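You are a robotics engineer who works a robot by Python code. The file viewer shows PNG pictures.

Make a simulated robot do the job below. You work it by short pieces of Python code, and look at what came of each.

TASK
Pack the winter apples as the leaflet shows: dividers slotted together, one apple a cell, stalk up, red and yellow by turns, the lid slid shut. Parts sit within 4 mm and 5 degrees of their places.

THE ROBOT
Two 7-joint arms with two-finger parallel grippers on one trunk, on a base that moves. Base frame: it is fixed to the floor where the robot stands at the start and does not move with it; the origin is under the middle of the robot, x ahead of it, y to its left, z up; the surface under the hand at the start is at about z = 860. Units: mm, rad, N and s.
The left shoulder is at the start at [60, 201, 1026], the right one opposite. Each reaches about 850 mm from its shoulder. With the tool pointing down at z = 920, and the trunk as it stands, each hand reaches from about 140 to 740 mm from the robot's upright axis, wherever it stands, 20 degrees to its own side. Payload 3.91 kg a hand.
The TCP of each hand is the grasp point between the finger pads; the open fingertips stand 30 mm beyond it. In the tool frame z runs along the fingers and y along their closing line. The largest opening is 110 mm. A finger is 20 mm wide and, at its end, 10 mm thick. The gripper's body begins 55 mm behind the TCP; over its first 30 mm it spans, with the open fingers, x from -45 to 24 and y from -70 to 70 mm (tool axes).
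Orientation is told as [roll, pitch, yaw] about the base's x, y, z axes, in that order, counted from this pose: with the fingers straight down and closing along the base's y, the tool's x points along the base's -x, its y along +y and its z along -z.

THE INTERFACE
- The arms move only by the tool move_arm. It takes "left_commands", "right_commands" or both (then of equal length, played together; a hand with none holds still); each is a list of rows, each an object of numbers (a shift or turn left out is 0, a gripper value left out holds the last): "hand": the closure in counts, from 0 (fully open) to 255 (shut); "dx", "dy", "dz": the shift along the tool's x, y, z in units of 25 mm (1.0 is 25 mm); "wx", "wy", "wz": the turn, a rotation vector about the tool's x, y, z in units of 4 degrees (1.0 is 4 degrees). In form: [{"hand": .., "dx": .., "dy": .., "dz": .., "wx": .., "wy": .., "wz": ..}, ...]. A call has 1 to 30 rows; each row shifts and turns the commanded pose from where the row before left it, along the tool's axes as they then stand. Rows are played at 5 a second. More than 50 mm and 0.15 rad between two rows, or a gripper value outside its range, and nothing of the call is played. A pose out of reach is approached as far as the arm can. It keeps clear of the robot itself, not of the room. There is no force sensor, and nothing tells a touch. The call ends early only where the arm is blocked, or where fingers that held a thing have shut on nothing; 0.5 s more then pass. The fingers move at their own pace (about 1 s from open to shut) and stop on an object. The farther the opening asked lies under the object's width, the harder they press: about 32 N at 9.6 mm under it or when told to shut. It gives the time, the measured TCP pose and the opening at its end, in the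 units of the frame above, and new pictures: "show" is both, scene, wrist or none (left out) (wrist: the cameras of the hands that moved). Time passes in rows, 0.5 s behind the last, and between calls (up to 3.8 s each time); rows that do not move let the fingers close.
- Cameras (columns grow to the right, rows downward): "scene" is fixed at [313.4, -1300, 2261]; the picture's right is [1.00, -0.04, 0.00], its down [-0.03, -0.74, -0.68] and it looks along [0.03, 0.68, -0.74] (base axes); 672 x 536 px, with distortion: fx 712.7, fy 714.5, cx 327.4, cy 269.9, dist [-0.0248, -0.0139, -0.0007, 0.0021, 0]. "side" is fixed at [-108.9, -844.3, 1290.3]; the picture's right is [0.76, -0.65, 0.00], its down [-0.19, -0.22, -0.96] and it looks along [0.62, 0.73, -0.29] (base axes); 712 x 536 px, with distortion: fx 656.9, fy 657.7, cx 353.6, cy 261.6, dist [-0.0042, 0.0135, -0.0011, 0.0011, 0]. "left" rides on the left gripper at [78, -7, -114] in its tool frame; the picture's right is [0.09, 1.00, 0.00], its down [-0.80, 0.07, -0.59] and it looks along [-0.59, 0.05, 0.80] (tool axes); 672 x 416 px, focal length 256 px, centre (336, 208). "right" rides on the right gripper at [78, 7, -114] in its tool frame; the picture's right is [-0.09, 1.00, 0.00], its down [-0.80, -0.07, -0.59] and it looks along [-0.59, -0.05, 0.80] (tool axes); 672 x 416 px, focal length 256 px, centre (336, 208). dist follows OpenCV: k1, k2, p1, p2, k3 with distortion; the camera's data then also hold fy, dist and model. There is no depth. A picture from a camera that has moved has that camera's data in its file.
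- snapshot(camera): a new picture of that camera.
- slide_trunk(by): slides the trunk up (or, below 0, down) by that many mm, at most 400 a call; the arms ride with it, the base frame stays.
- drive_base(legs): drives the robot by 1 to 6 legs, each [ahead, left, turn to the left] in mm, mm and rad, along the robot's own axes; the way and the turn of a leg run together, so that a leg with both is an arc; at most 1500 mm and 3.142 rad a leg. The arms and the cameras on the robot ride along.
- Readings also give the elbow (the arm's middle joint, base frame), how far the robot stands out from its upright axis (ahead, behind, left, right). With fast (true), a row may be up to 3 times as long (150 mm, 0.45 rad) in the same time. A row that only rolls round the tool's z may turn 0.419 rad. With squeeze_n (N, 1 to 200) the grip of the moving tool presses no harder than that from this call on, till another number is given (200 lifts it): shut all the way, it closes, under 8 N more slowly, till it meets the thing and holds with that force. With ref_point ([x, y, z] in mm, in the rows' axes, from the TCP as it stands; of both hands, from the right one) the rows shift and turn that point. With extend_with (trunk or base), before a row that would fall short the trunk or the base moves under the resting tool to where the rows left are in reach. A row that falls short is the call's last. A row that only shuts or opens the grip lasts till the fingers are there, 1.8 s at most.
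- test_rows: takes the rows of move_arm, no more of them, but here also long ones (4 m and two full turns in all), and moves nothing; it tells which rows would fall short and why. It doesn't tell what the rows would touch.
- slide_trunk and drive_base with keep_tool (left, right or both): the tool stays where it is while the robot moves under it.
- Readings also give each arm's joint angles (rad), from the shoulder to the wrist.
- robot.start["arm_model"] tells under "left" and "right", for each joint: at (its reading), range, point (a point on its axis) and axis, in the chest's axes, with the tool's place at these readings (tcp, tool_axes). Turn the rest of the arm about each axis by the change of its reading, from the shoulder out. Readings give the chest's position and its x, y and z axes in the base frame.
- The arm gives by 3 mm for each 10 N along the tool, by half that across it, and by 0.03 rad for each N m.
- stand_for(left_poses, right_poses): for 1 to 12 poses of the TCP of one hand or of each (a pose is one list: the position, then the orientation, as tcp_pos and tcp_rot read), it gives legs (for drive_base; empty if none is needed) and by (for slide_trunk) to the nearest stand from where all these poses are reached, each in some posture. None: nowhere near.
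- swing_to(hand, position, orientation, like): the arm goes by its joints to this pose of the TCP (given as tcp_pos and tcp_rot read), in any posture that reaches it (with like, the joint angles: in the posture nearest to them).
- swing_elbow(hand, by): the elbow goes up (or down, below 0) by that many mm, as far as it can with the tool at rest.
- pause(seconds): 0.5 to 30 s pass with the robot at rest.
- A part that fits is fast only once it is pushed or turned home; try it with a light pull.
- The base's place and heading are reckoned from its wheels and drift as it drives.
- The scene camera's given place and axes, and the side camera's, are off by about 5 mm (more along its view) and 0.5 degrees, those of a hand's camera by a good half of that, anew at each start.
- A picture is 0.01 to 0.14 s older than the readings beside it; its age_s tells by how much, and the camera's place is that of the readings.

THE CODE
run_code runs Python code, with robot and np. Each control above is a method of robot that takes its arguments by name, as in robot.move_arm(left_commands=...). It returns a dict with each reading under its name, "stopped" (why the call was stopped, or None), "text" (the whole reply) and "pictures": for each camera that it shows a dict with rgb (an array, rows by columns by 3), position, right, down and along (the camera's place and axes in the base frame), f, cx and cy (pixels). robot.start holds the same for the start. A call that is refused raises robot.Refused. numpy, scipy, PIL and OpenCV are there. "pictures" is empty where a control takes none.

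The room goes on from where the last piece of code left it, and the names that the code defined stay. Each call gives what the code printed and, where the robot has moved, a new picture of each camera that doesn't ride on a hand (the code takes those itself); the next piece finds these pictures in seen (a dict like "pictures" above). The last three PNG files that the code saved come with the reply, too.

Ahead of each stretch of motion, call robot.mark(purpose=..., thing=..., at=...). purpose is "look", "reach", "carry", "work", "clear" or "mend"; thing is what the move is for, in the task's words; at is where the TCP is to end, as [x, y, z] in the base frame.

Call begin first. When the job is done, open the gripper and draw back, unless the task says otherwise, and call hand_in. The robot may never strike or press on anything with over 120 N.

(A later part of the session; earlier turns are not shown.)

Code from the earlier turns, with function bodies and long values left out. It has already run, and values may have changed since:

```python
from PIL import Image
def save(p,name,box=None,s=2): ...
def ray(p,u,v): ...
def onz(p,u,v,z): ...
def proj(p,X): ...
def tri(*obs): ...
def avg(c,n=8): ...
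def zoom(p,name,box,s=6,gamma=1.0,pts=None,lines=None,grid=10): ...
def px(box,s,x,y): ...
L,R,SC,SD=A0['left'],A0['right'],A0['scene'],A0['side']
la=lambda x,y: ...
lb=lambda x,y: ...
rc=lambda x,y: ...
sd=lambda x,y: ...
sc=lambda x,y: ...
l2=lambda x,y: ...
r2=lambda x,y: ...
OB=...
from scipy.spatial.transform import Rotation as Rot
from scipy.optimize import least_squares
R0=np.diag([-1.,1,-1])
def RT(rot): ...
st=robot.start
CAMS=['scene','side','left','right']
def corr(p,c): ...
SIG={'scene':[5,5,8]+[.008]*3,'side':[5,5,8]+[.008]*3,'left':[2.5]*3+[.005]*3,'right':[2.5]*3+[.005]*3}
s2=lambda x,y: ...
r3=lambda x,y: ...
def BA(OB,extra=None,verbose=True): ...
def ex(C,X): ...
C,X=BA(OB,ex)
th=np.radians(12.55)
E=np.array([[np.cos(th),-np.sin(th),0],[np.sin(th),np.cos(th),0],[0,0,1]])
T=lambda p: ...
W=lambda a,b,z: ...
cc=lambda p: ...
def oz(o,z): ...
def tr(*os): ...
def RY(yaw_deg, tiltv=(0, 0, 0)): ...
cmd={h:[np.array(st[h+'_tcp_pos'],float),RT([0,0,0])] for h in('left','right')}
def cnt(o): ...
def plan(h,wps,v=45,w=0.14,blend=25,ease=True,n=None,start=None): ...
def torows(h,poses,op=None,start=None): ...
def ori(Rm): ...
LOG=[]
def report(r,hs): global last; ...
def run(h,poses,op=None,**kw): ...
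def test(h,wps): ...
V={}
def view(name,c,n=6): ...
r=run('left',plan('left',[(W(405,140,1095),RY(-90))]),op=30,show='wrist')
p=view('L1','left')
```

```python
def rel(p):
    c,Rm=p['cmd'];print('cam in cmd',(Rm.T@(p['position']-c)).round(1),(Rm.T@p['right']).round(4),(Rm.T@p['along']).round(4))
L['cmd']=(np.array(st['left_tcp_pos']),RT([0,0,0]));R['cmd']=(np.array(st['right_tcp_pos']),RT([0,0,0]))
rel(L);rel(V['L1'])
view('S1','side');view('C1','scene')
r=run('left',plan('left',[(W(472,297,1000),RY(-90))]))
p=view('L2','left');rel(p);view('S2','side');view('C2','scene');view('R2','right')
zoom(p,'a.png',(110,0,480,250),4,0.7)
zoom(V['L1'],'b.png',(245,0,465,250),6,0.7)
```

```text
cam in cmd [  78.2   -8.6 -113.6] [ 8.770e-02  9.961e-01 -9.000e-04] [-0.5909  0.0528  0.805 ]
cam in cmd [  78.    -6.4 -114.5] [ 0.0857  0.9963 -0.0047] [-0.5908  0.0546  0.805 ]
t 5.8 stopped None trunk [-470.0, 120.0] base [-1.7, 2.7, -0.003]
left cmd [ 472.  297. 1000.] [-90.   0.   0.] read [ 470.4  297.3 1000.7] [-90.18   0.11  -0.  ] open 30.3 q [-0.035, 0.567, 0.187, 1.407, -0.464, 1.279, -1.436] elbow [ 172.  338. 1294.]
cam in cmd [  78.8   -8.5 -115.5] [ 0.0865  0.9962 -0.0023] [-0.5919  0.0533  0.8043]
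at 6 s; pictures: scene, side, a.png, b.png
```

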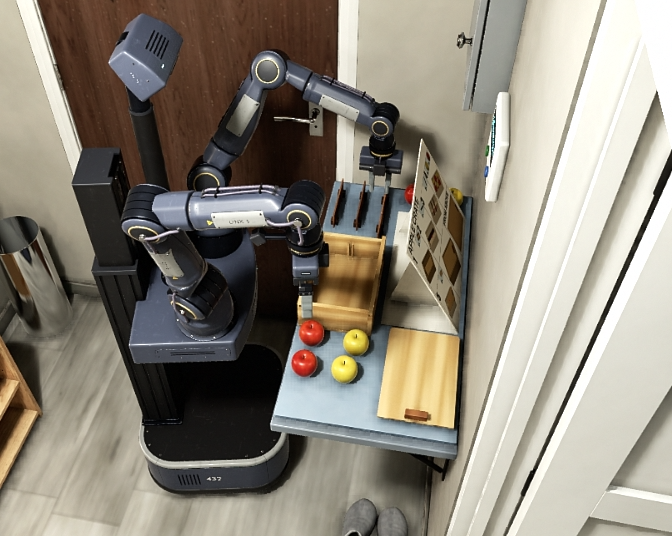

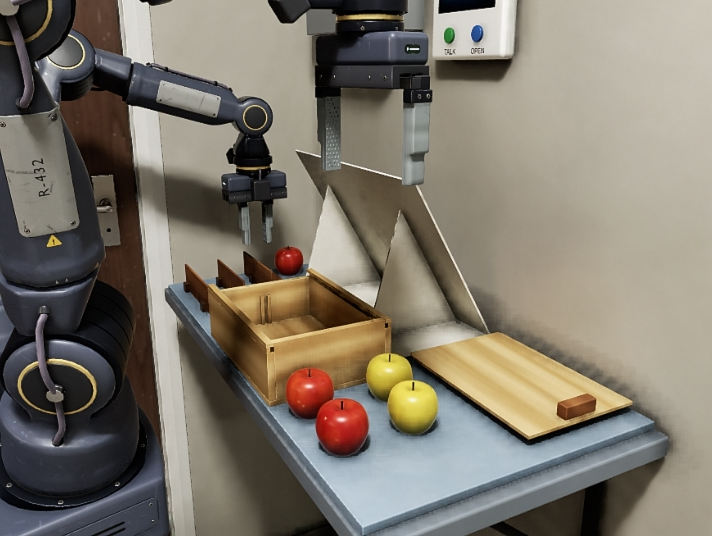

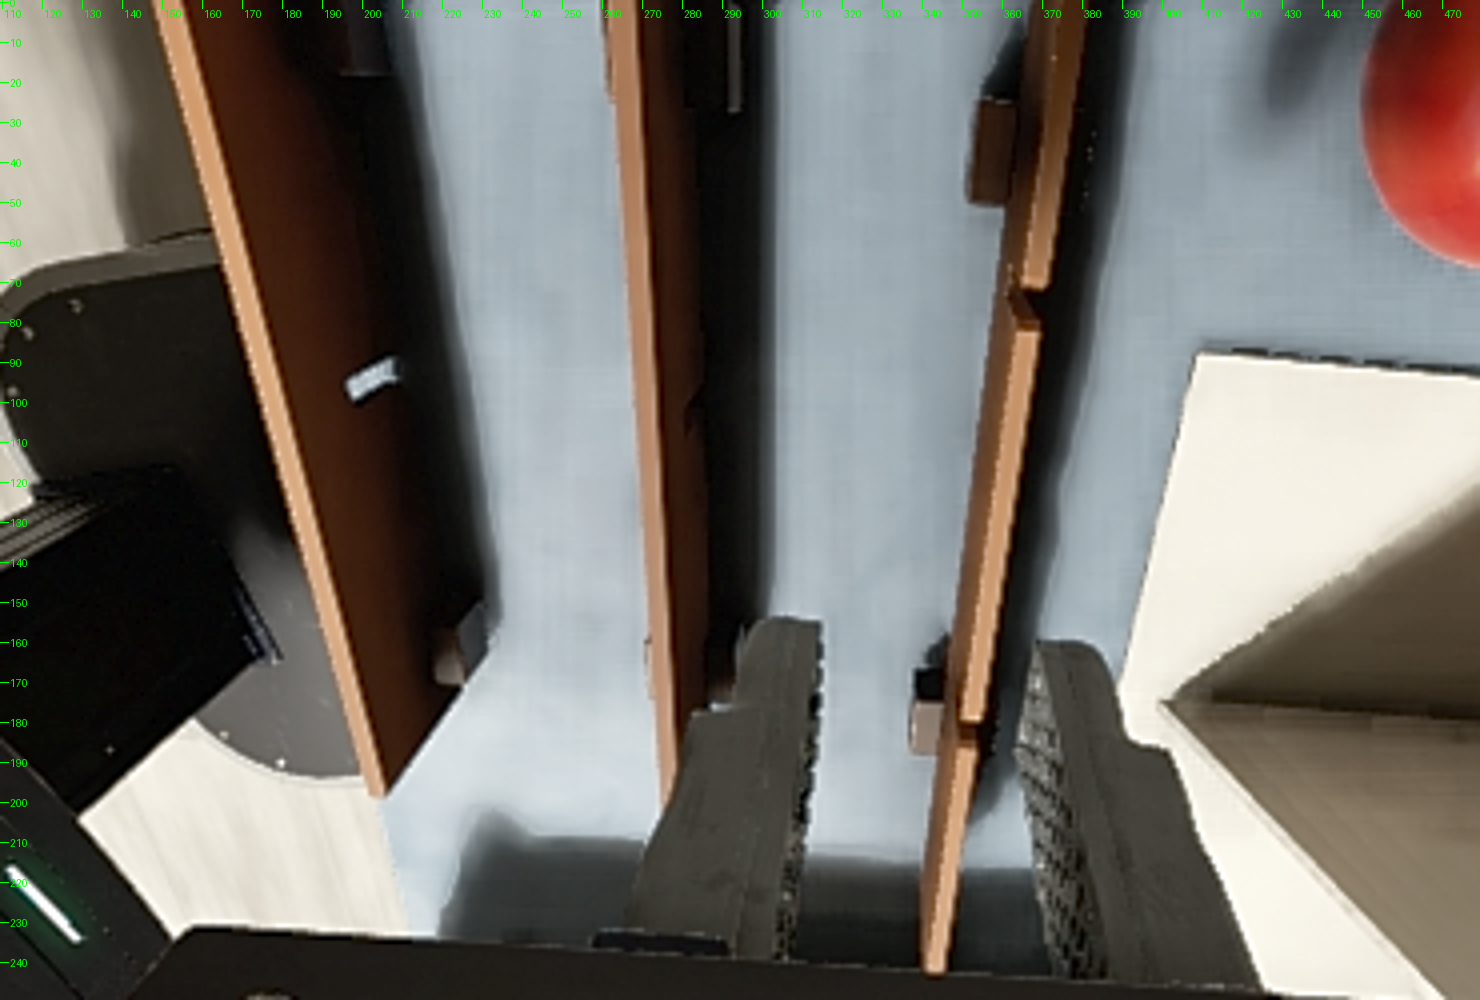

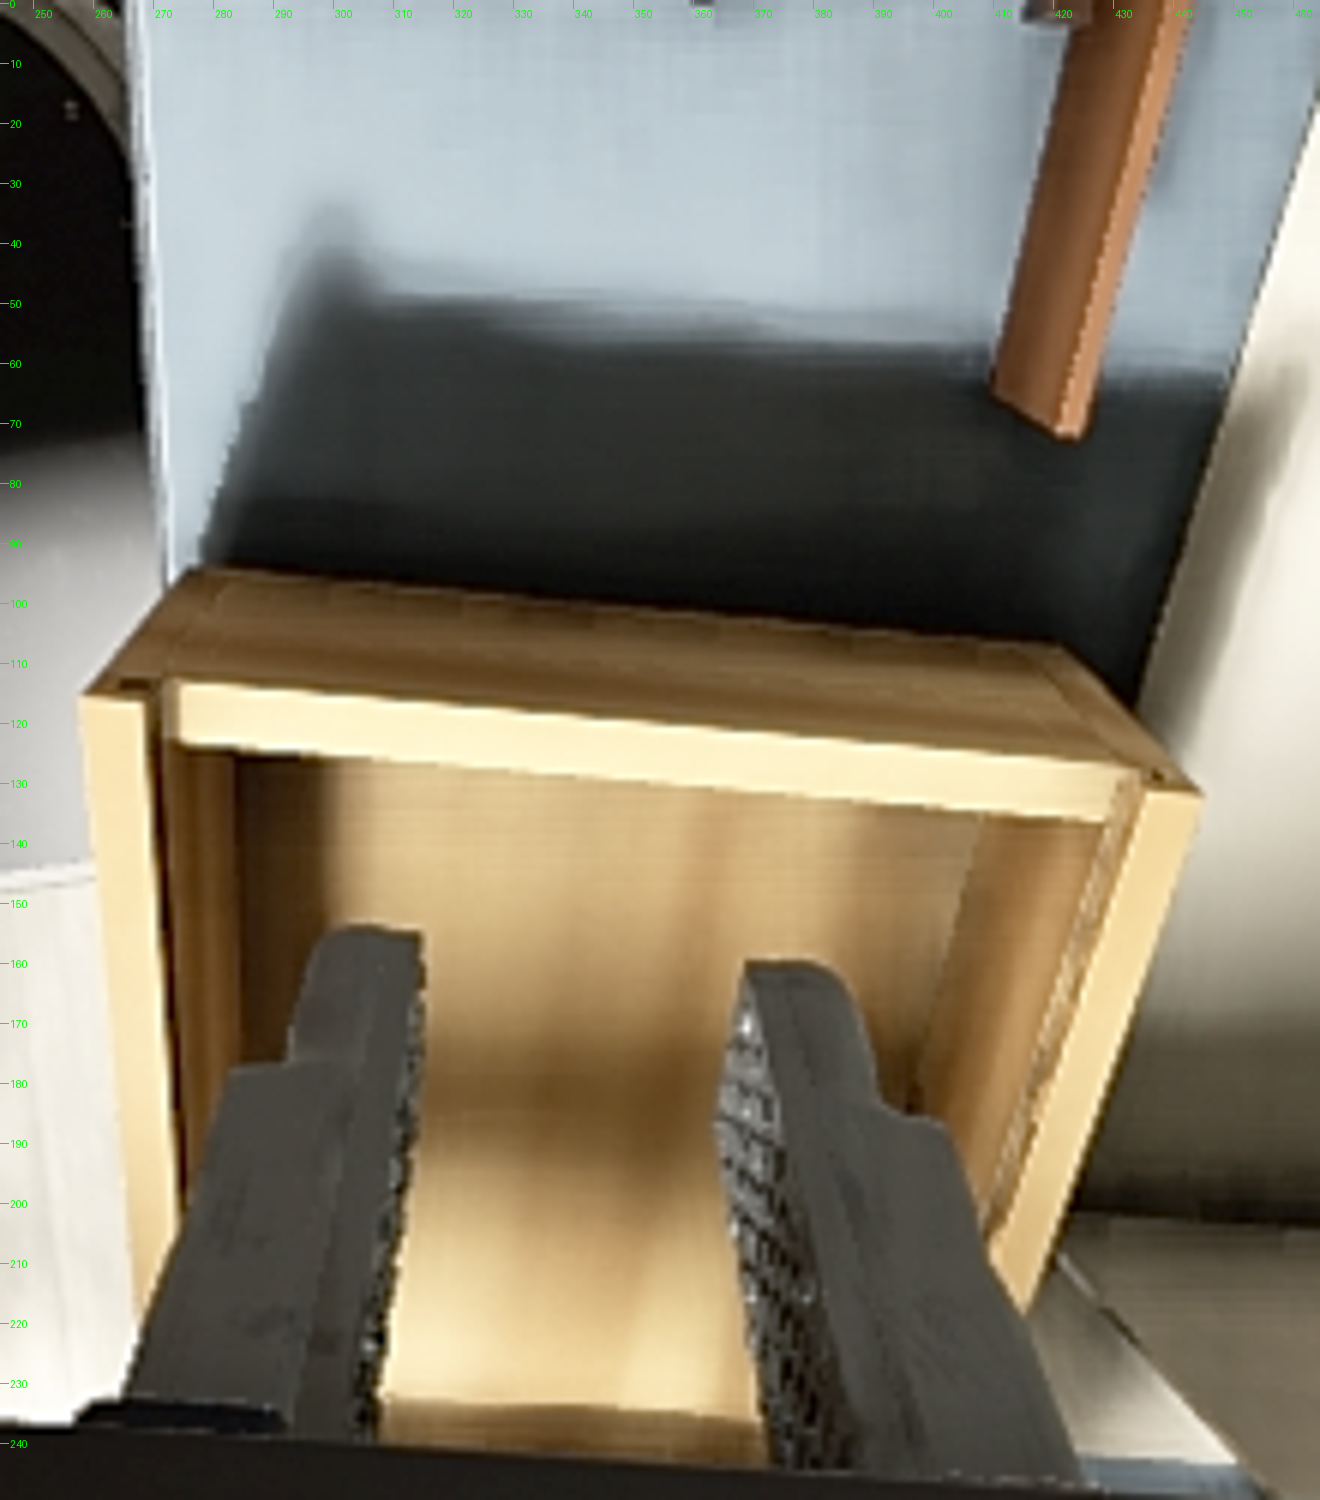

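```python
V.update(L0=L,R0=R,C0=SC,S0=SD)
L['read']=st;R['read']=st
for k,p in V.items(): p['name']=k
def Bof(p):
    B=np.stack([p['right'],p['down'],p['along']],1);U,_,Vt=np.linalg.svd(B);return U@Vt
def nomB(s):
    al=np.array([-.5915,.0522*s,.8046]);al/=np.linalg.norm(al);ri=np.cross(al,[0,0,1.]);ri/=np.linalg.norm(ri);return np.stack([ri,np.cross(al,ri),al],1)
NOM={'left':(np.array([78.2,-6.9,-114]),nomB(1)),'right':(np.array([78.2,6.9,-114]),nomB(-1))}
def toolobs(p):
    h=p['cam'];t,B=NOM[h];R1=Bof(p)@B.T;p1=p['position']-R1@t
    return [(p1,R1),(np.array(p['read'][h+'_tcp_pos']),RT(p['read'][h+'_tcp_rot']))]
PR={}  # name:(init,sigma)
def par(n,v,s): PR[n]=(np.atleast_1d(np.array(v,float)),np.atleast_1d(np.array(s,float))*np.ones(np.size(v)))
for c in CAMS: par('cam_'+c,np.zeros(6),SIG[c] if c in('scene','side') else [3,3,5,.005,.005,.005])
for h in cmd: par('off_'+h,np.zeros(3),1.5)
par('z0',877,20);par('zt',963,20);par('ze',952,20);par('zf',883,20);par('zd',926,20)
par('crate',[411,0,0],[10,10,3]);par('hl',132.5,10);par('hw',90,10);par('t',10,2);par('lip',10,3)
par('d3',[475,296,0],[10,10,3]);par('d1',[346,307,0],[10,10,3]);par('d2',[411,307,0],[10,10,3]);par('dl',121,5);par('ds',79,5);par('dt',4,1);par('sl',41,3);par('sw',6,2)
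def fr(P3,x,y,z):
    c,s=np.cos(np.radians(P3[2])),np.sin(np.radians(P3[2]));return W(P3[0]+c*x-s*y,P3[1]+s*x+c*y,z)
def toolpose(p,M):
    h=p['cam'];d=M.get('v_'+p['name'],np.zeros(6));c,Rm=p['cmd']
    return c+M['off_'+h]+d[:3],Rot.from_rotvec(d[3:]).as_matrix()@Rm
def camof(p,M):
    h=p['cam']
    if h in NOM:
        c,Rm=toolpose(p,M);t,B=NOM[h];q=dict(p);q['position']=c+Rm@t;q['right'],q['down'],q['along']=(Rm@B).T;p=q
    return corr(p,M['cam_'+h])
OBS=[];LIN=[]
def ob(expr,*os,s=.4):
    for p,u,v in os: OBS.append((expr,compile(expr,'e','eval'),p,u,v,s))
def free(n,*os):
    par(n,T(tri(*os)[0]),100);ob('W(*%s)'%n,*os)
M={}
def solve(verbose=True,thr=0.8):
    global M
    used={o[2]['name']:o[2] for o in OBS+LIN}
    for n,p in used.items():
        if p['cam'] in NOM and 'v_'+n not in PR: par('v_'+n,np.zeros(6),[.5]*3+[.002]*3)
    ks=list(PR);ix=np.cumsum([0]+[len(PR[k][0]) for k in ks]);mu=np.concatenate([PR[k][0] for k in ks]);sg=np.concatenate([PR[k][1] for k in ks])
    TO={n:toolobs(p) for n,p in used.items() if p['cam'] in NOM}
    def un(x):
        y=mu+sg*x;return {k:(y[ix[i]:ix[i+1]] if ix[i+1]-ix[i]>1 else y[ix[i]]) for i,k in enumerate(ks)}
    def f(x,det=False):
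        m=un(x);cs={n:camof(p,m) for n,p in used.items()};env=dict(m,W=W,fr=fr,np=np)
        tp={}
        def tl(n,*q):
            if n not in tp: tp[n]=toolpose(V[n],m)
            return tp[n][0]+tp[n][1]@np.array(q)
        env['tl']=tl;env['hd']=lambda n,g,*q: tl(n,*(g[:3]+Rot.from_rotvec(np.radians(g[3:])).apply(q)))
        e=[(proj(cs[p['name']],eval(c,env))[0]-[u,v]) for _,c,p,u,v,s in OBS]
        el=[]
        for _,c,p,uv,s in LIN:
            q=proj(cs[p['name']],np.array(eval(c,env)));d=q[1]-q[0];d/=np.linalg.norm(d);el.append((uv-q[0])@[-d[1],d[0]])
        if det: return e,el
        res=[x]+[k/o[5] for k,o in zip(e,OBS)]+[k/o[4] for k,o in zip(el,LIN)]
        for n,to in TO.items():
            c,Rm=toolpose(used[n],m)
            for p1,R1 in to: res+=[(p1-c)/.9,Rot.from_matrix(R1@Rm.T).as_rotvec()/.002]
        return np.concatenate(res)
    x0=np.concatenate([(np.atleast_1d(M[k])-PR[k][0])/PR[k][1] if k in M else np.zeros(len(PR[k][0])) for k in ks])
    s=least_squares(f,x0,loss='soft_l1',f_scale=2,x_scale='jac',max_nfev=25);M=un(s.x)
    sd_=np.sqrt(np.diag(np.linalg.inv(s.jac.T@s.jac)))*sg
    for i,k in enumerate(ks):
        if verbose is True and not k.startswith('v_') or (verbose is not True and k in verbose):
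            v=np.atleast_1d(M[k]).copy();e=sd_[ix[i]:ix[i+1]].copy()
            if k[:2] in('ca','v_') and len(v)==6: v[3:]*=57.3;e[3:]*=57.3
            print(k,v.round(2),'+-',e.round(1))
    e,el=f(s.x,True)
    for k,o in zip(e,OBS):
        if np.linalg.norm(k)>thr: print('  res',o[0],o[2]['name'],k.round(1))
    for k,o in zip(el,LIN):
        if np.abs(k).max()>thr: print('  lres',o[0],o[2]['name'],k.round(1))
np.set_printoptions(suppress=True,linewidth=160)
def pk(n,box,s): return lambda x,y:(V[n],*px(box,s,x,y))
l1=pk('L1',(245,0),6);l2_=pk('L2',(110,0),4);c9=pk('C0',(320,130),9)
ob('fr(crate,-hw,-hl,zt)',la(57,136),sd(580,620));ob('fr(crate,-hw,hl,zt)',*OB['c_nl'],l1(80,694));ob('fr(crate,hw,hl,zt)',*OB['c_fl'],l1(1204,795));ob('fr(crate,hw,-hl,zt)',*OB['c_fr'])
ob('fr(crate,-hw+lip,-hl+t,zt)',*OB['c_nr_in']);ob('fr(crate,-hw,-hl,z0)',*OB['b_nr']);ob('fr(crate,hw-t,hl-t,zf)',*OB['floor_fl'])
ob('fr(crate,-hw+lip,hl,zt)',l1(144,702),rc(1296,303),la(1311,594));ob('fr(crate,hw-lip,hl,zt)',l1(1146,790),rc(873,808),la(1086,1108))
ob('fr(crate,-hw+t,hl,ze)',l1(176,680));ob('fr(crate,-hw+t,hl-t,ze)',l1(182,742));ob('fr(crate,hw-t,hl,ze)',l1(1121,767));ob('fr(crate,hw-t,hl-t,ze)',l1(1103,824))
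ob('fr(crate,-hw,hl,z0)',l1(195,566),la(1283,440));ob('fr(crate,hw,hl,z0)',l1(1062,647));ob('fr(crate,hw,-hl,z0)',rc(60,628))
ob('fr(d3,0,-dl,zd)',l1(1068,438),lb(135,728));ob('fr(d3,-dt/2,-dl,z0)',l1(991,393),lb(116,610));ob('fr(d3,0,dl,zd)',*OB['d3_b'])
ob('fr(d3,0,sl+sw/2,zd)',l2_(1035,290));ob('fr(d3,0,sl-sw/2,zd)',l2_(1027,331));ob('fr(d3,0,-sl+sw/2,zd)',l2_(970,722));ob('fr(d3,0,-sl-sw/2,zd)',l2_(967,741));ob('fr(d3,0,-sl,zd)',*OB['d3_s1'])
ob('fr(d1,0,-ds,zd)',l2_(377,797),lb(620,298));ob('fr(d1,0,ds,zd)',*OB['d1_b']);ob('fr(d1,dt/2,0,z0)',l2_(398,370))
ob('fr(d2,0,-ds,zd)',lb(470,563));ob('fr(d2,0,ds,zd)',*OB['d2_b'])
free('lb_',*OB['leaf_base_nl'],l2_(1197,353))
for k in ['stalkR1','stalkR2','stalkY1','stalkY2','stalkR3','lid_nr','lid_fr']: free(k,*OB[k])
def lin(expr,*os,s=.4): LIN.append((expr,compile(expr,'e','eval'),os[0][0],np.array([o[1:] for o in os]),s))
lin('fr(d2,0,-ds,zd),fr(d2,0,ds,zd)',l2_(623,10),l2_(668,780))
lin('fr(d1,0,-ds,zd),fr(d1,0,ds,zd)',l2_(173,10))
lin('fr(d3,0,-dl,zd),fr(d3,0,dl,zd)',l2_(1071,10),l2_(935,965))
import time;t0=time.time();solve();print(time.time()-t0)
```

```text
cam_scene [ 0.54  3.5  -9.58  0.31  0.06 -0.02] +- [4.2 4.1 6.3 0.1 0.1 0.2]
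cam_side [-1.75 -1.31 -6.27  0.22 -0.11  0.26] +- [2.3 2.7 3.5 0.1 0.1 0.1]
cam_left [-3.34  2.5   5.2   0.16 -0.1  -0.11] +- [0.9 1.7 2.3 0.1 0.1 0.1]
cam_right [-0.08  1.9   6.24 -0.47 -0.33 -0.01] +- [1.5 1.9 2.5 0.2 0.1 0.1]
off_left [-0.49  0.05  0.62] +- [0.5 0.5 0.5]
off_right [-0.55  0.1  -0.15] +- [0.8 0.7 0.7]
z0 [873.5] +- [2.9]
zt [960.39] +- [2.7]
ze [948.09] +- [2.8]
zf [881.56] +- [2.9]
zd [922.63] +- [2.8]
crate [418.72   1.64  -0.07] +- [0.6 0.6 0.1]
hl [132.64] +- [0.4]
hw [90.39] +- [0.3]
t [10.53] +- [0.2]
lip [9.81] +- [0.2]
d3 [484.05 300.36  -0.16] +- [0.7 0.8 0.2]
d1 [354.36 310.43  -0.13] +- [0.8 0.8 0.2]
d2 [419.44 310.62  -0.06] +- [0.7 1.1 0.2]
dl [121.43] +- [0.5]
ds [79.42] +- [0.4]
dt [2.53] +- [0.8]
sl [40.78] +- [0.3]
sw [5.87] +- [0.3]
lb_ [527.26 328.84 874.31] +- [0.9 0.9 3. ]
stalkR1 [ 368.41 -258.38  931.31] +- [0.9 1.2 2.8]
stalkR2 [ 369.64 -168.22  932.42] +- [0.8 1.  2.8]
stalkY1 [ 463.97 -258.07  931.87] +- [1.  1.2 2.8]
stalkY2 [ 479.   -178.63  933.47] +- [0.9 1.  2.8]
stalkR3 [567.63 381.36 933.1 ] +- [2.2 5.  3.6]
lid_nr [ 553.78 -361.92  888.02] +- [1.3 1.6 2.9]
lid_fr [ 723.36 -362.11  889.42] +- [1.7 1.8 3. ]
  res fr(crate,-hw,hl,zt) L1 [1.3 0.2]
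  res fr(crate,hw,-hl,zt) R0 [ 1.2 -0.8]
  res fr(crate,-hw+lip,hl,zt) L1 [ 1.1 -0.2]
  res fr(crate,hw-lip,hl,zt) R0 [1.  0.3]
  res fr(crate,-hw+t,hl,ze) L1 [-0.9 -0.2]
  res fr(crate,-hw+t,hl-t,ze) L1 [-1.3  0.1]
  res fr(crate,hw,-hl,z0) R0 [-1.3  0.5]
  res fr(d3,0,-sl,zd) S0 [0.8 0.7]
  res W(*stalkR1) R0 [-0.  1.]
  res W(*stalkR1) C0 [-0.8 -0.1]
5.8438944816589355
at 6 s; pictures: none, as the robot has not moved
```

```python
def multi(name,items,s=8,gamma=.7):
    ims=[]
    for p,box,pts in items:
        zoom(p,'t.jpg',box,s,gamma,pts=pts);ims.append(Image.open('t.jpg').copy())
    im=Image.new('RGB',(sum(i.width for i in ims),max(i.height for i in ims)));x=0
    for i in ims: im.paste(i,(x,0));x+=i.width
    im.save(name)
par('scr',[24,-65,25,45],[2,5,5,5]);par('fin',[10,30,.5],[1,2,.7])
for n,f_,q in(('L0',l2,[(349,509),(514,518.5),(895,541.5),(1043.5,550)]),('R0',r2,[(313.5,542.5),(464.5,533.5),(854.5,511),(1023.5,500.5)])):
    for e,(x,y) in zip(('-scr[3]','-scr[2]','scr[2]','scr[3]'),q): ob("tl('%s',scr[0],%s,scr[1])"%(n,e),f_(x,y))
ob("tl('L0',fin[0],-55-fin[2],fin[1])",la(520,660));ob("tl('L0',fin[0],55+fin[2],fin[1])",lb(685,362))
ob("tl('R0',fin[0],-55-fin[2],fin[1])",r2(485,323));ob("tl('R0',fin[0],55+fin[2],fin[1])",rc(166,577))
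ob("tl('L1',fin[0],-15.15-fin[2],fin[1])",l1(421,931));ob("tl('L1',fin[0],15.15+fin[2],fin[1])",l1(746,960))
solve()
def tips(n,op):
    c,Rm=toolpose(V[n],M);return [c+Rm@np.array([x,y,z]) for x in(-10,10) for y in(-op/2,op/2) for z in (30,)]+[c+Rm@np.array([x,y,-55]) for x in(-24,24) for y in(-60,60)]
multi('a.png',[(camof(V['S0'],M),(150,90,230,180),tips('L0',110)),(camof(V['S1'],M),(215,140,280,230),tips('L1',30)),(camof(V['S2'],M),(225,170,290,260),tips('L2',30))],7)
zoom(camof(SD,M),'b.png',(300,50,440,200),8,.7,pts=tips('R0',110))
```

```text
cam_scene [-0.19  3.8  -9.36  0.31  0.09  0.09] +- [4.1 4.  4.8 0.1 0.1 0.1]
cam_side [-3.51 -0.32 -6.26  0.21 -0.01  0.27] +- [1.5 2.  2.3 0.1 0.1 0.1]
cam_left [-2.25  1.04  5.84  0.07 -0.2  -0.02] +- [0.2 1.1 1.4 0.1 0.1 0.1]
cam_right [ 0.76  1.8   7.34 -0.4  -0.4   0.03] +- [0.2 1.1 1.4 0.1 0.1 0.1]
off_left [-0.41  0.1   0.58] +- [0.5 0.5 0.5]
off_right [-0.86 -0.05 -0.03] +- [0.7 0.7 0.7]
z0 [872.11] +- [1.8]
zt [959.] +- [1.7]
ze [946.71] +- [1.8]
zf [880.12] +- [1.9]
zd [921.17] +- [1.7]
crate [418.88   2.09  -0.18] +- [0.5 0.4 0.1]
hl [132.72] +- [0.3]
hw [90.47] +- [0.2]
t [10.54] +- [0.2]
lip [9.79] +- [0.2]
d3 [484.82 300.89  -0.26] +- [0.5 0.7 0.1]
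d1 [355.01 311.19  -0.28] +- [0.6 0.7 0.2]
d2 [420.17 311.34  -0.2 ] +- [0.5 1.  0.2]
dl [121.57] +- [0.5]
ds [79.52] +- [0.4]
dt [2.58] +- [0.7]
sl [40.83] +- [0.2]
sw [5.88] +- [0.3]
lb_ [528.07 329.27 872.8 ] +- [0.6 0.8 1.9]
stalkR1 [ 368.05 -257.97  929.97] +- [0.7 0.7 1.8]
stalkR2 [ 369.47 -167.76  931.07] +- [0.6 0.6 1.8]
stalkY1 [ 463.7  -257.88  930.59] +- [0.7 0.7 1.8]
stalkY2 [ 478.88 -178.42  932.19] +- [0.7 0.6 1.8]
stalkR3 [568.08 380.69 932.  ] +- [2.1 4.7 2.8]
lid_nr [ 553.38 -361.98  886.79] +- [0.9 0.9 1.9]
lid_fr [ 722.99 -362.54  888.27] +- [1.2 1.  2. ]
scr [ 23.25 -65.29  24.82  45.17] +- [0.9 1.7 0.4 0.7]
fin [ 8.98 29.27  0.85] +- [0.6 1.6 0.2]
  res fr(crate,-hw,hl,zt) L1 [1.2 0.2]
  res fr(crate,hw,-hl,zt) R0 [ 1.1 -0.9]
  res fr(crate,-hw+lip,hl,zt) L1 [ 0.9 -0.2]
  res fr(crate,hw-lip,hl,zt) R0 [1.  0.3]
  res fr(crate,-hw+t,hl,ze) L1 [-1.  -0.2]
  res fr(crate,-hw+t,hl-t,ze) L1 [-1.4  0.1]
  res fr(crate,hw,-hl,z0) R0 [-1.3  0.6]
  res fr(d3,0,-sl,zd) S0 [0.8 0.7]
  res W(*stalkR1) R0 [0.  0.9]
  res W(*stalkR1) C0 [-0.9 -0.1]
at 6 s; pictures: a.png, b.png
```

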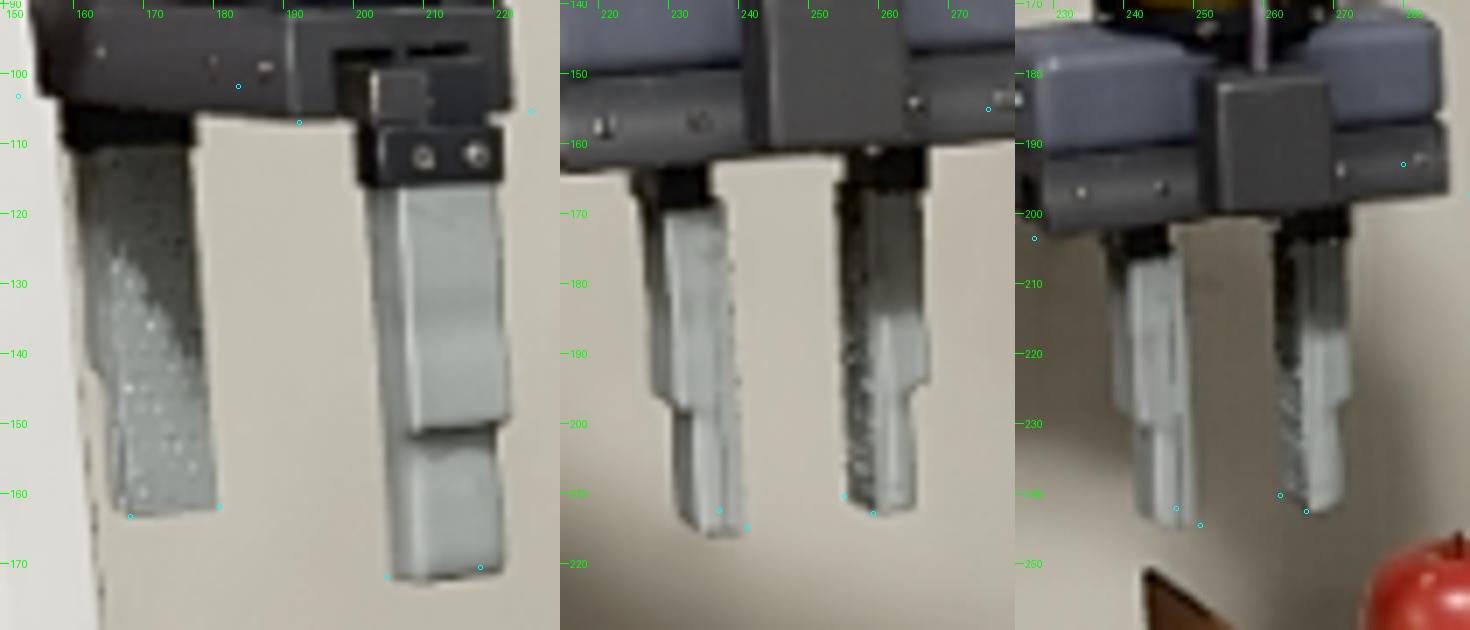

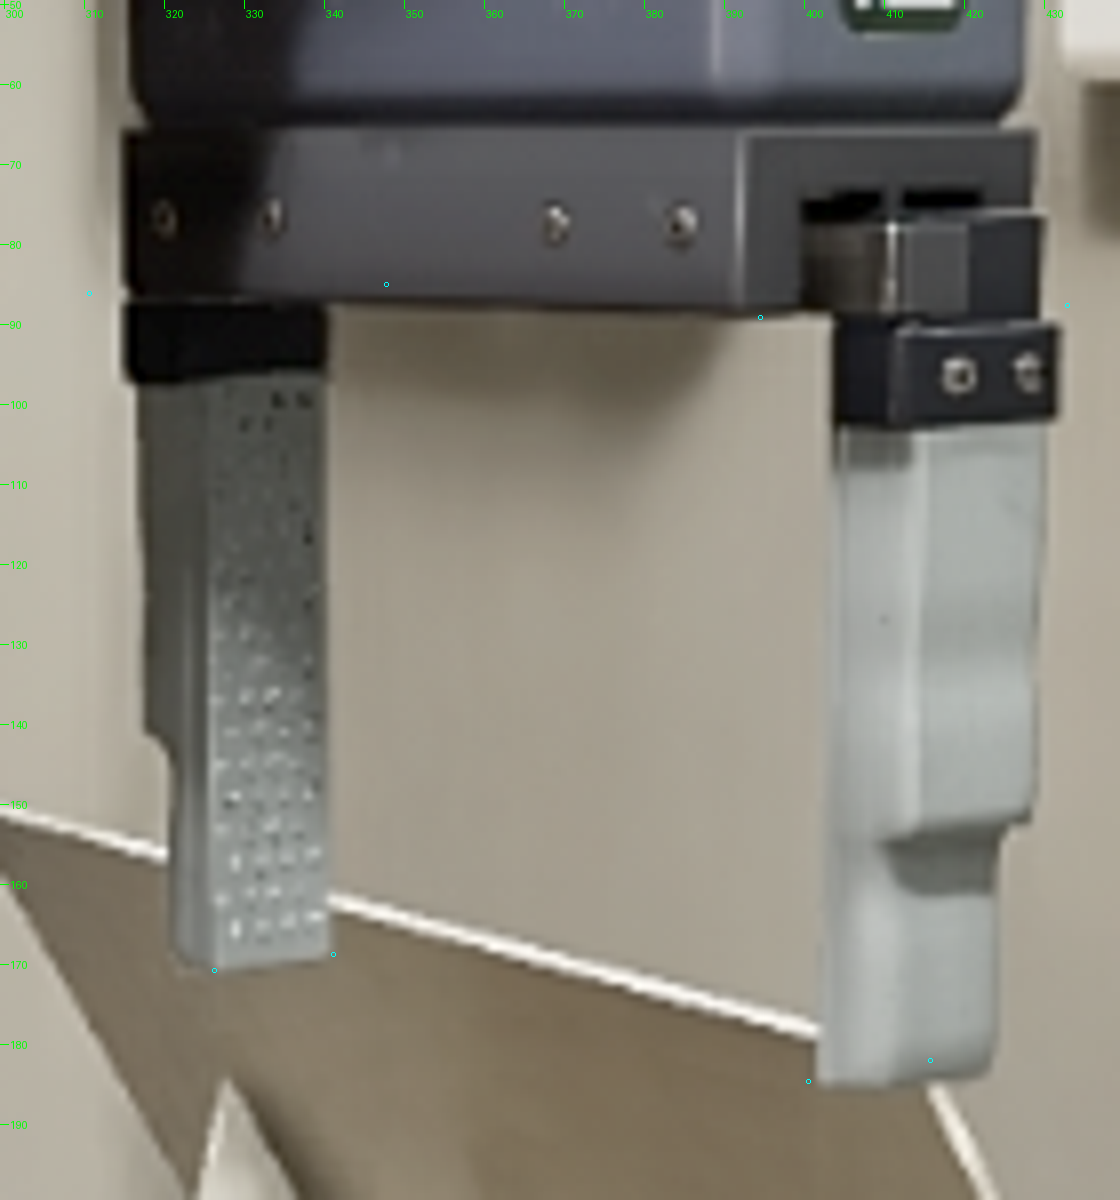

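```python
s8=pk('S0',(300,50),8)
for e,(x,y) in zip(('scr[3]','scr[2]','-scr[2]','-scr[3]'),[(164,219),(272,219),(555,224),(681,223)]): ob("tl('R0',scr[0],%s,scr[1])"%e,s8(x,y))
ob("tl('R0',fin[0],55+fin[2],fin[1])",s8(214,969));ob("tl('R0',-fin[0],55+fin[2],fin[1])",s8(330,958));ob("tl('R0',fin[0],-55-fin[2],fin[1])",s8(817,1083))
solve(['z0','zd','crate','d3','d1','d2','off_left','fin','scr'],thr=1.5)
def Wc(h,a,b,z): return W(a,b,z)-M['off_'+h]
def grip(h,op,n=1,**kw):
    r=robot.move_arm(**{h+'_commands':[{'hand':cnt(op)}]+[{}]*(n-1)},**kw);report(r,[h]);return r
a,b,y=M['d3'];Rg=RY(-90+y)
r=run('left',plan('left',[(Wc('left',a,b,968),Rg),(Wc('left',a,b,M['zd']+5),Rg)],v=25,blend=10),op=24)
p=view('L3','left')
def divlines(d,hl,z0,z1,t=2):
    return [(fr(d,s*t,-hl,z),fr(d,s*t,hl,z)) for s in(-1,1) for z in(z1,)]+[(fr(d,0,s*hl,z0),fr(d,0,s*hl,z1)) for s in(-1,1)]
zoom(camof(p,M),'a.png',(240,0,440,250),5,.7,pts=[fr(M['d3'],x,y,M['zd']) for x in(-2,2) for y in (70,M['sl']+3,M['sl']-3,0,-20,-M['sl']+3,-M['sl']-3)])
```

```text
off_left [-0.47  0.11  0.64] +- [0.5 0.5 0.5]
z0 [872.49] +- [1.7]
zd [921.52] +- [1.6]
crate [418.74   2.29  -0.18] +- [0.4 0.4 0.1]
d3 [484.74 301.45  -0.24] +- [0.5 0.6 0.1]
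d1 [354.79 311.73  -0.29] +- [0.6 0.6 0.2]
d2 [420.01 311.89  -0.2 ] +- [0.5 0.9 0.2]
scr [ 23.19 -65.05  25.26  45.96] +- [0.4 1.5 0.2 0.3]
fin [ 9.44 29.32  1.  ] +- [0.3 1.5 0.2]
t 7.3 stopped None trunk [-470.0, 120.0] base [-1.7, 2.7, -0.003]
left cmd [485.2 301.4 925.9] [-90.24   0.     0.  ] read [482.8 302.4 926.3] [-90.18   0.11  -0.  ] open 24.2 q [0.003, 0.689, 0.157, 1.443, -0.503, 1.112, -1.422] elbow [ 205.  342. 1272.]
Traceback (most recent call last):
  File "code12", line 14, in <module>
    zoom(camof(p,M),'a.png',(240,0,440,250),5,.7,pts=[fr(M['d3'],x,y,M['zd']) for x in(-2,2) for y in (70,M['sl']+3,M['sl']-3,0,-20,-M['sl']+3,-M['sl']-3)])
         ~~~~~^^^^^
  File "code10", line 28, in camof
    c,Rm=toolpose(p,M);t,B=NOM[h];q=dict(p);q['position']=c+Rm@t;q['right'],q['down'],q['along']=(Rm@B).T;p=q
         ~~~~~~~~^^^^^
  File "code10", line 23, in toolpose
    h=p['cam'];d=M.get('v_'+p['name'],np.zeros(6));c,Rm=p['cmd']
                            ~^^^^^^^^
KeyError: 'name'
at 7 s; pictures: scene, side
```

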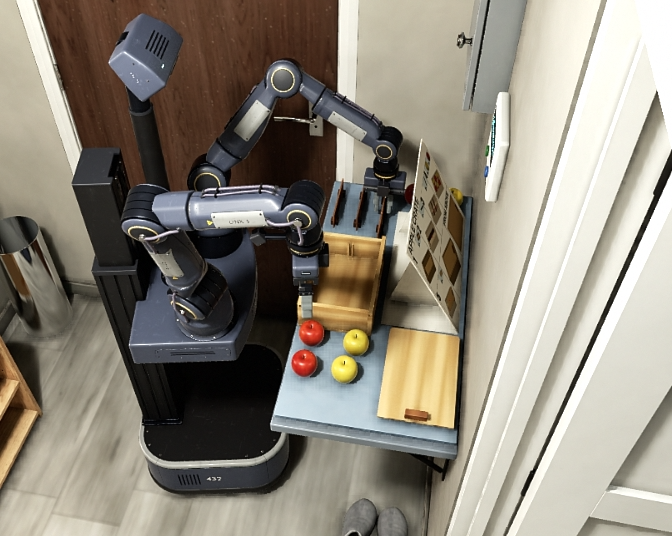

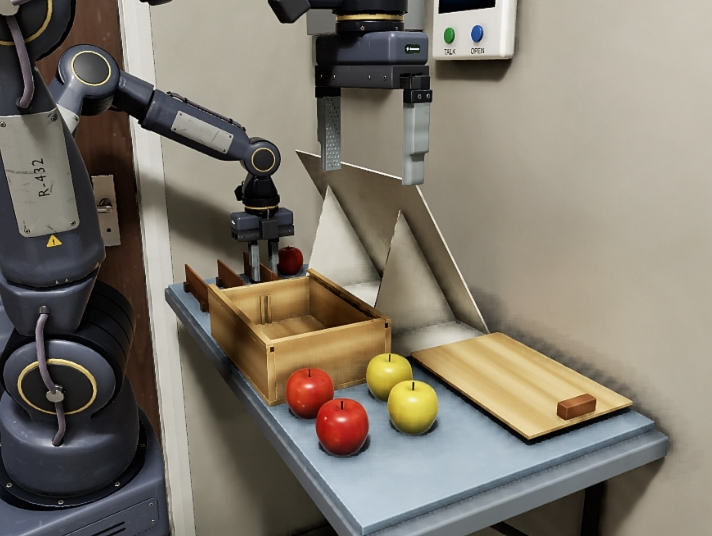

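```python
def view(name,c,n=6):
    p=avg(c,n);p['cam']=c;p['name']=name
    if c in cmd: p['cmd']=(cmd[c][0].copy(),cmd[c][1].copy());p['read']=last
    V[name]=p;return p
p['name']='L3';rel(p)
zoom(camof(p,M),'a.png',(240,0,440,250),5,.7,pts=[fr(M['d3'],x,y,M['zd']) for x in(-2,2) for y in (70,M['sl']+3,M['sl']-3,0,-20,-M['sl']+3,-M['sl']-3)])
```

```text
cam in cmd [  78.    -8.1 -114.4] [0.0891 0.996  0.0011] [-0.5916  0.0521  0.8046]
at 7 s; pictures: a.png
```

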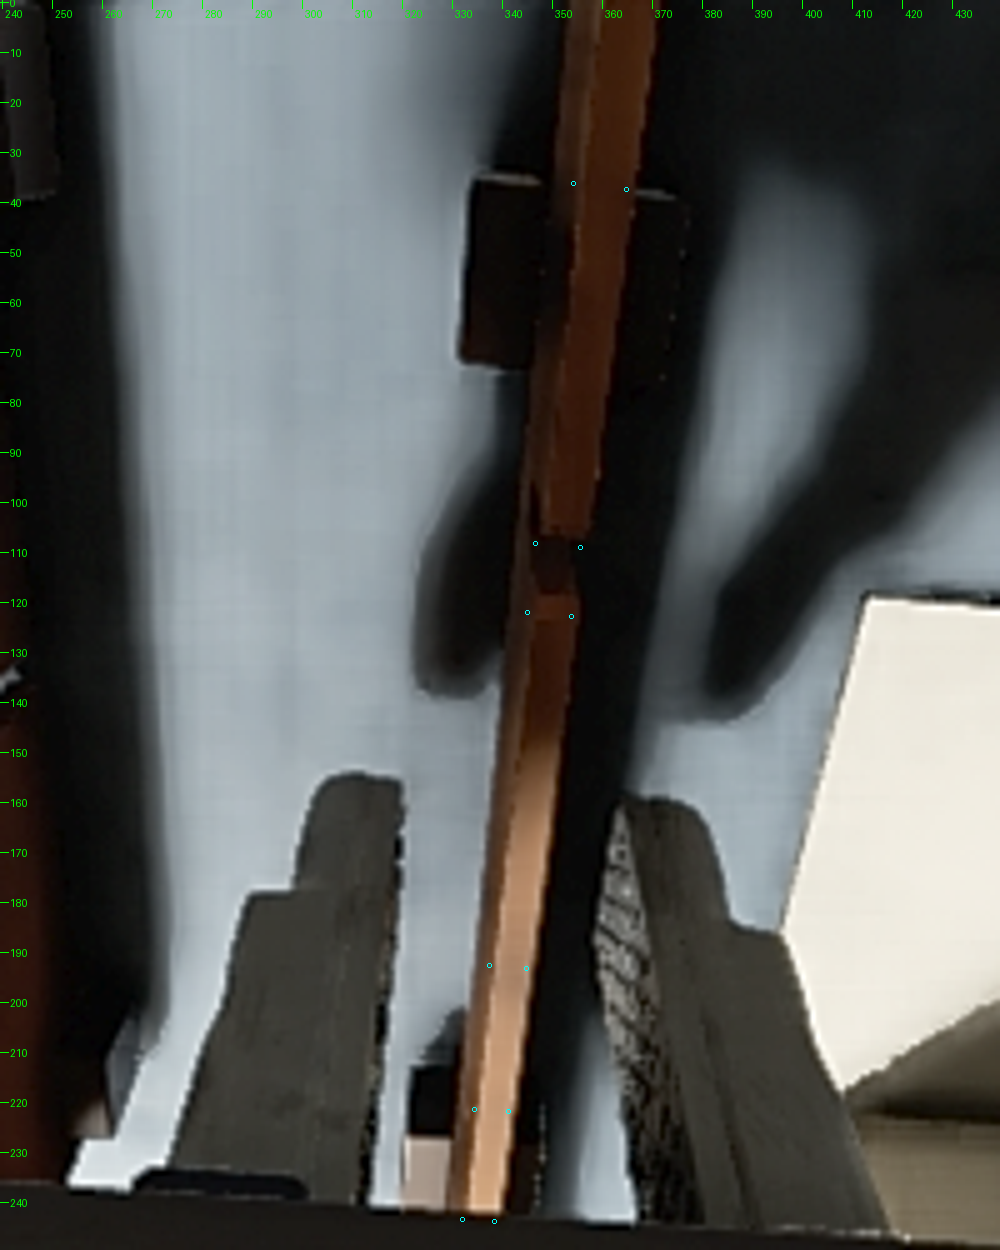

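```python
l3=pk('L3',(240,0),5)
ob('W(*lb_)',l3(865,595));ob('fr(d3,0,sl+sw/2,zd)',l3(565,538));ob('fr(d3,0,sl-sw/2,zd)',l3(556,619))
lin('fr(d3,dt/2,-dl,zd),fr(d3,dt/2,dl,zd)',l3(656,20),l3(598,470),l3(553,850),l3(504,1200))
lin('fr(d3,-dt/2,-dl,zd),fr(d3,-dt/2,dl,zd)',l3(596,20),l3(507,850),l3(467,1200))
grip('left',0)
view('L4','left')
robot.mark(purpose='carry',thing='long divider',at=W(419,2,935).tolist())
ca,cb,cy=M['crate'];Rc=RY(-90+cy)
r=run('left',plan('left',[(Wc('left',a,b,995),Rg),(Wc('left',ca+10,268,1028),Rc),(Wc('left',ca,150,1028),Rc),(Wc('left',ca,40,1020),Rc)],v=35,blend=20))
p=view('L5','left');rel(p);view('R5','right');view('S5','side');view('C5','scene')
zoom(V['L4'],'a.png',(240,0,440,250),5,.7)
zoom(p,'b.png',(200,0,500,250),5,.7)
zoom(V['R5'],'c.png',(400,30,672,240),5,0.8)
```

```text
t 8.1 stopped None trunk [-470.0, 120.0] base [-1.7, 2.7, -0.003]
left cmd [485.2 301.4 925.9] [-90.24   0.     0.  ] read [482.8 302.  926.7] [-90.12   0.06   0.06] open 2.8 q [0.002, 0.689, 0.157, 1.442, -0.503, 1.115, -1.422] elbow [ 205.  342. 1272.]
t 11.2 stopped None trunk [-470.0, 120.0] base [-1.7, 2.7, -0.003]
left cmd [ 419.2   40.  1019.4] [-90.18   0.     0.  ] read [ 417.9   41.2 1019.9] [-90.12   0.17   0.06] open 2.8 q [-0.515, 0.668, 0.297, 1.489, -0.449, 1.295, -0.833] elbow [ 192.  243. 1311.]
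cam in cmd [  77.1   -9.1 -113.6] [0.0874 0.9961 0.0017] [-0.5916  0.0506  0.8047]
at 11 s; pictures: scene, side, a.png, b.png, c.png
```

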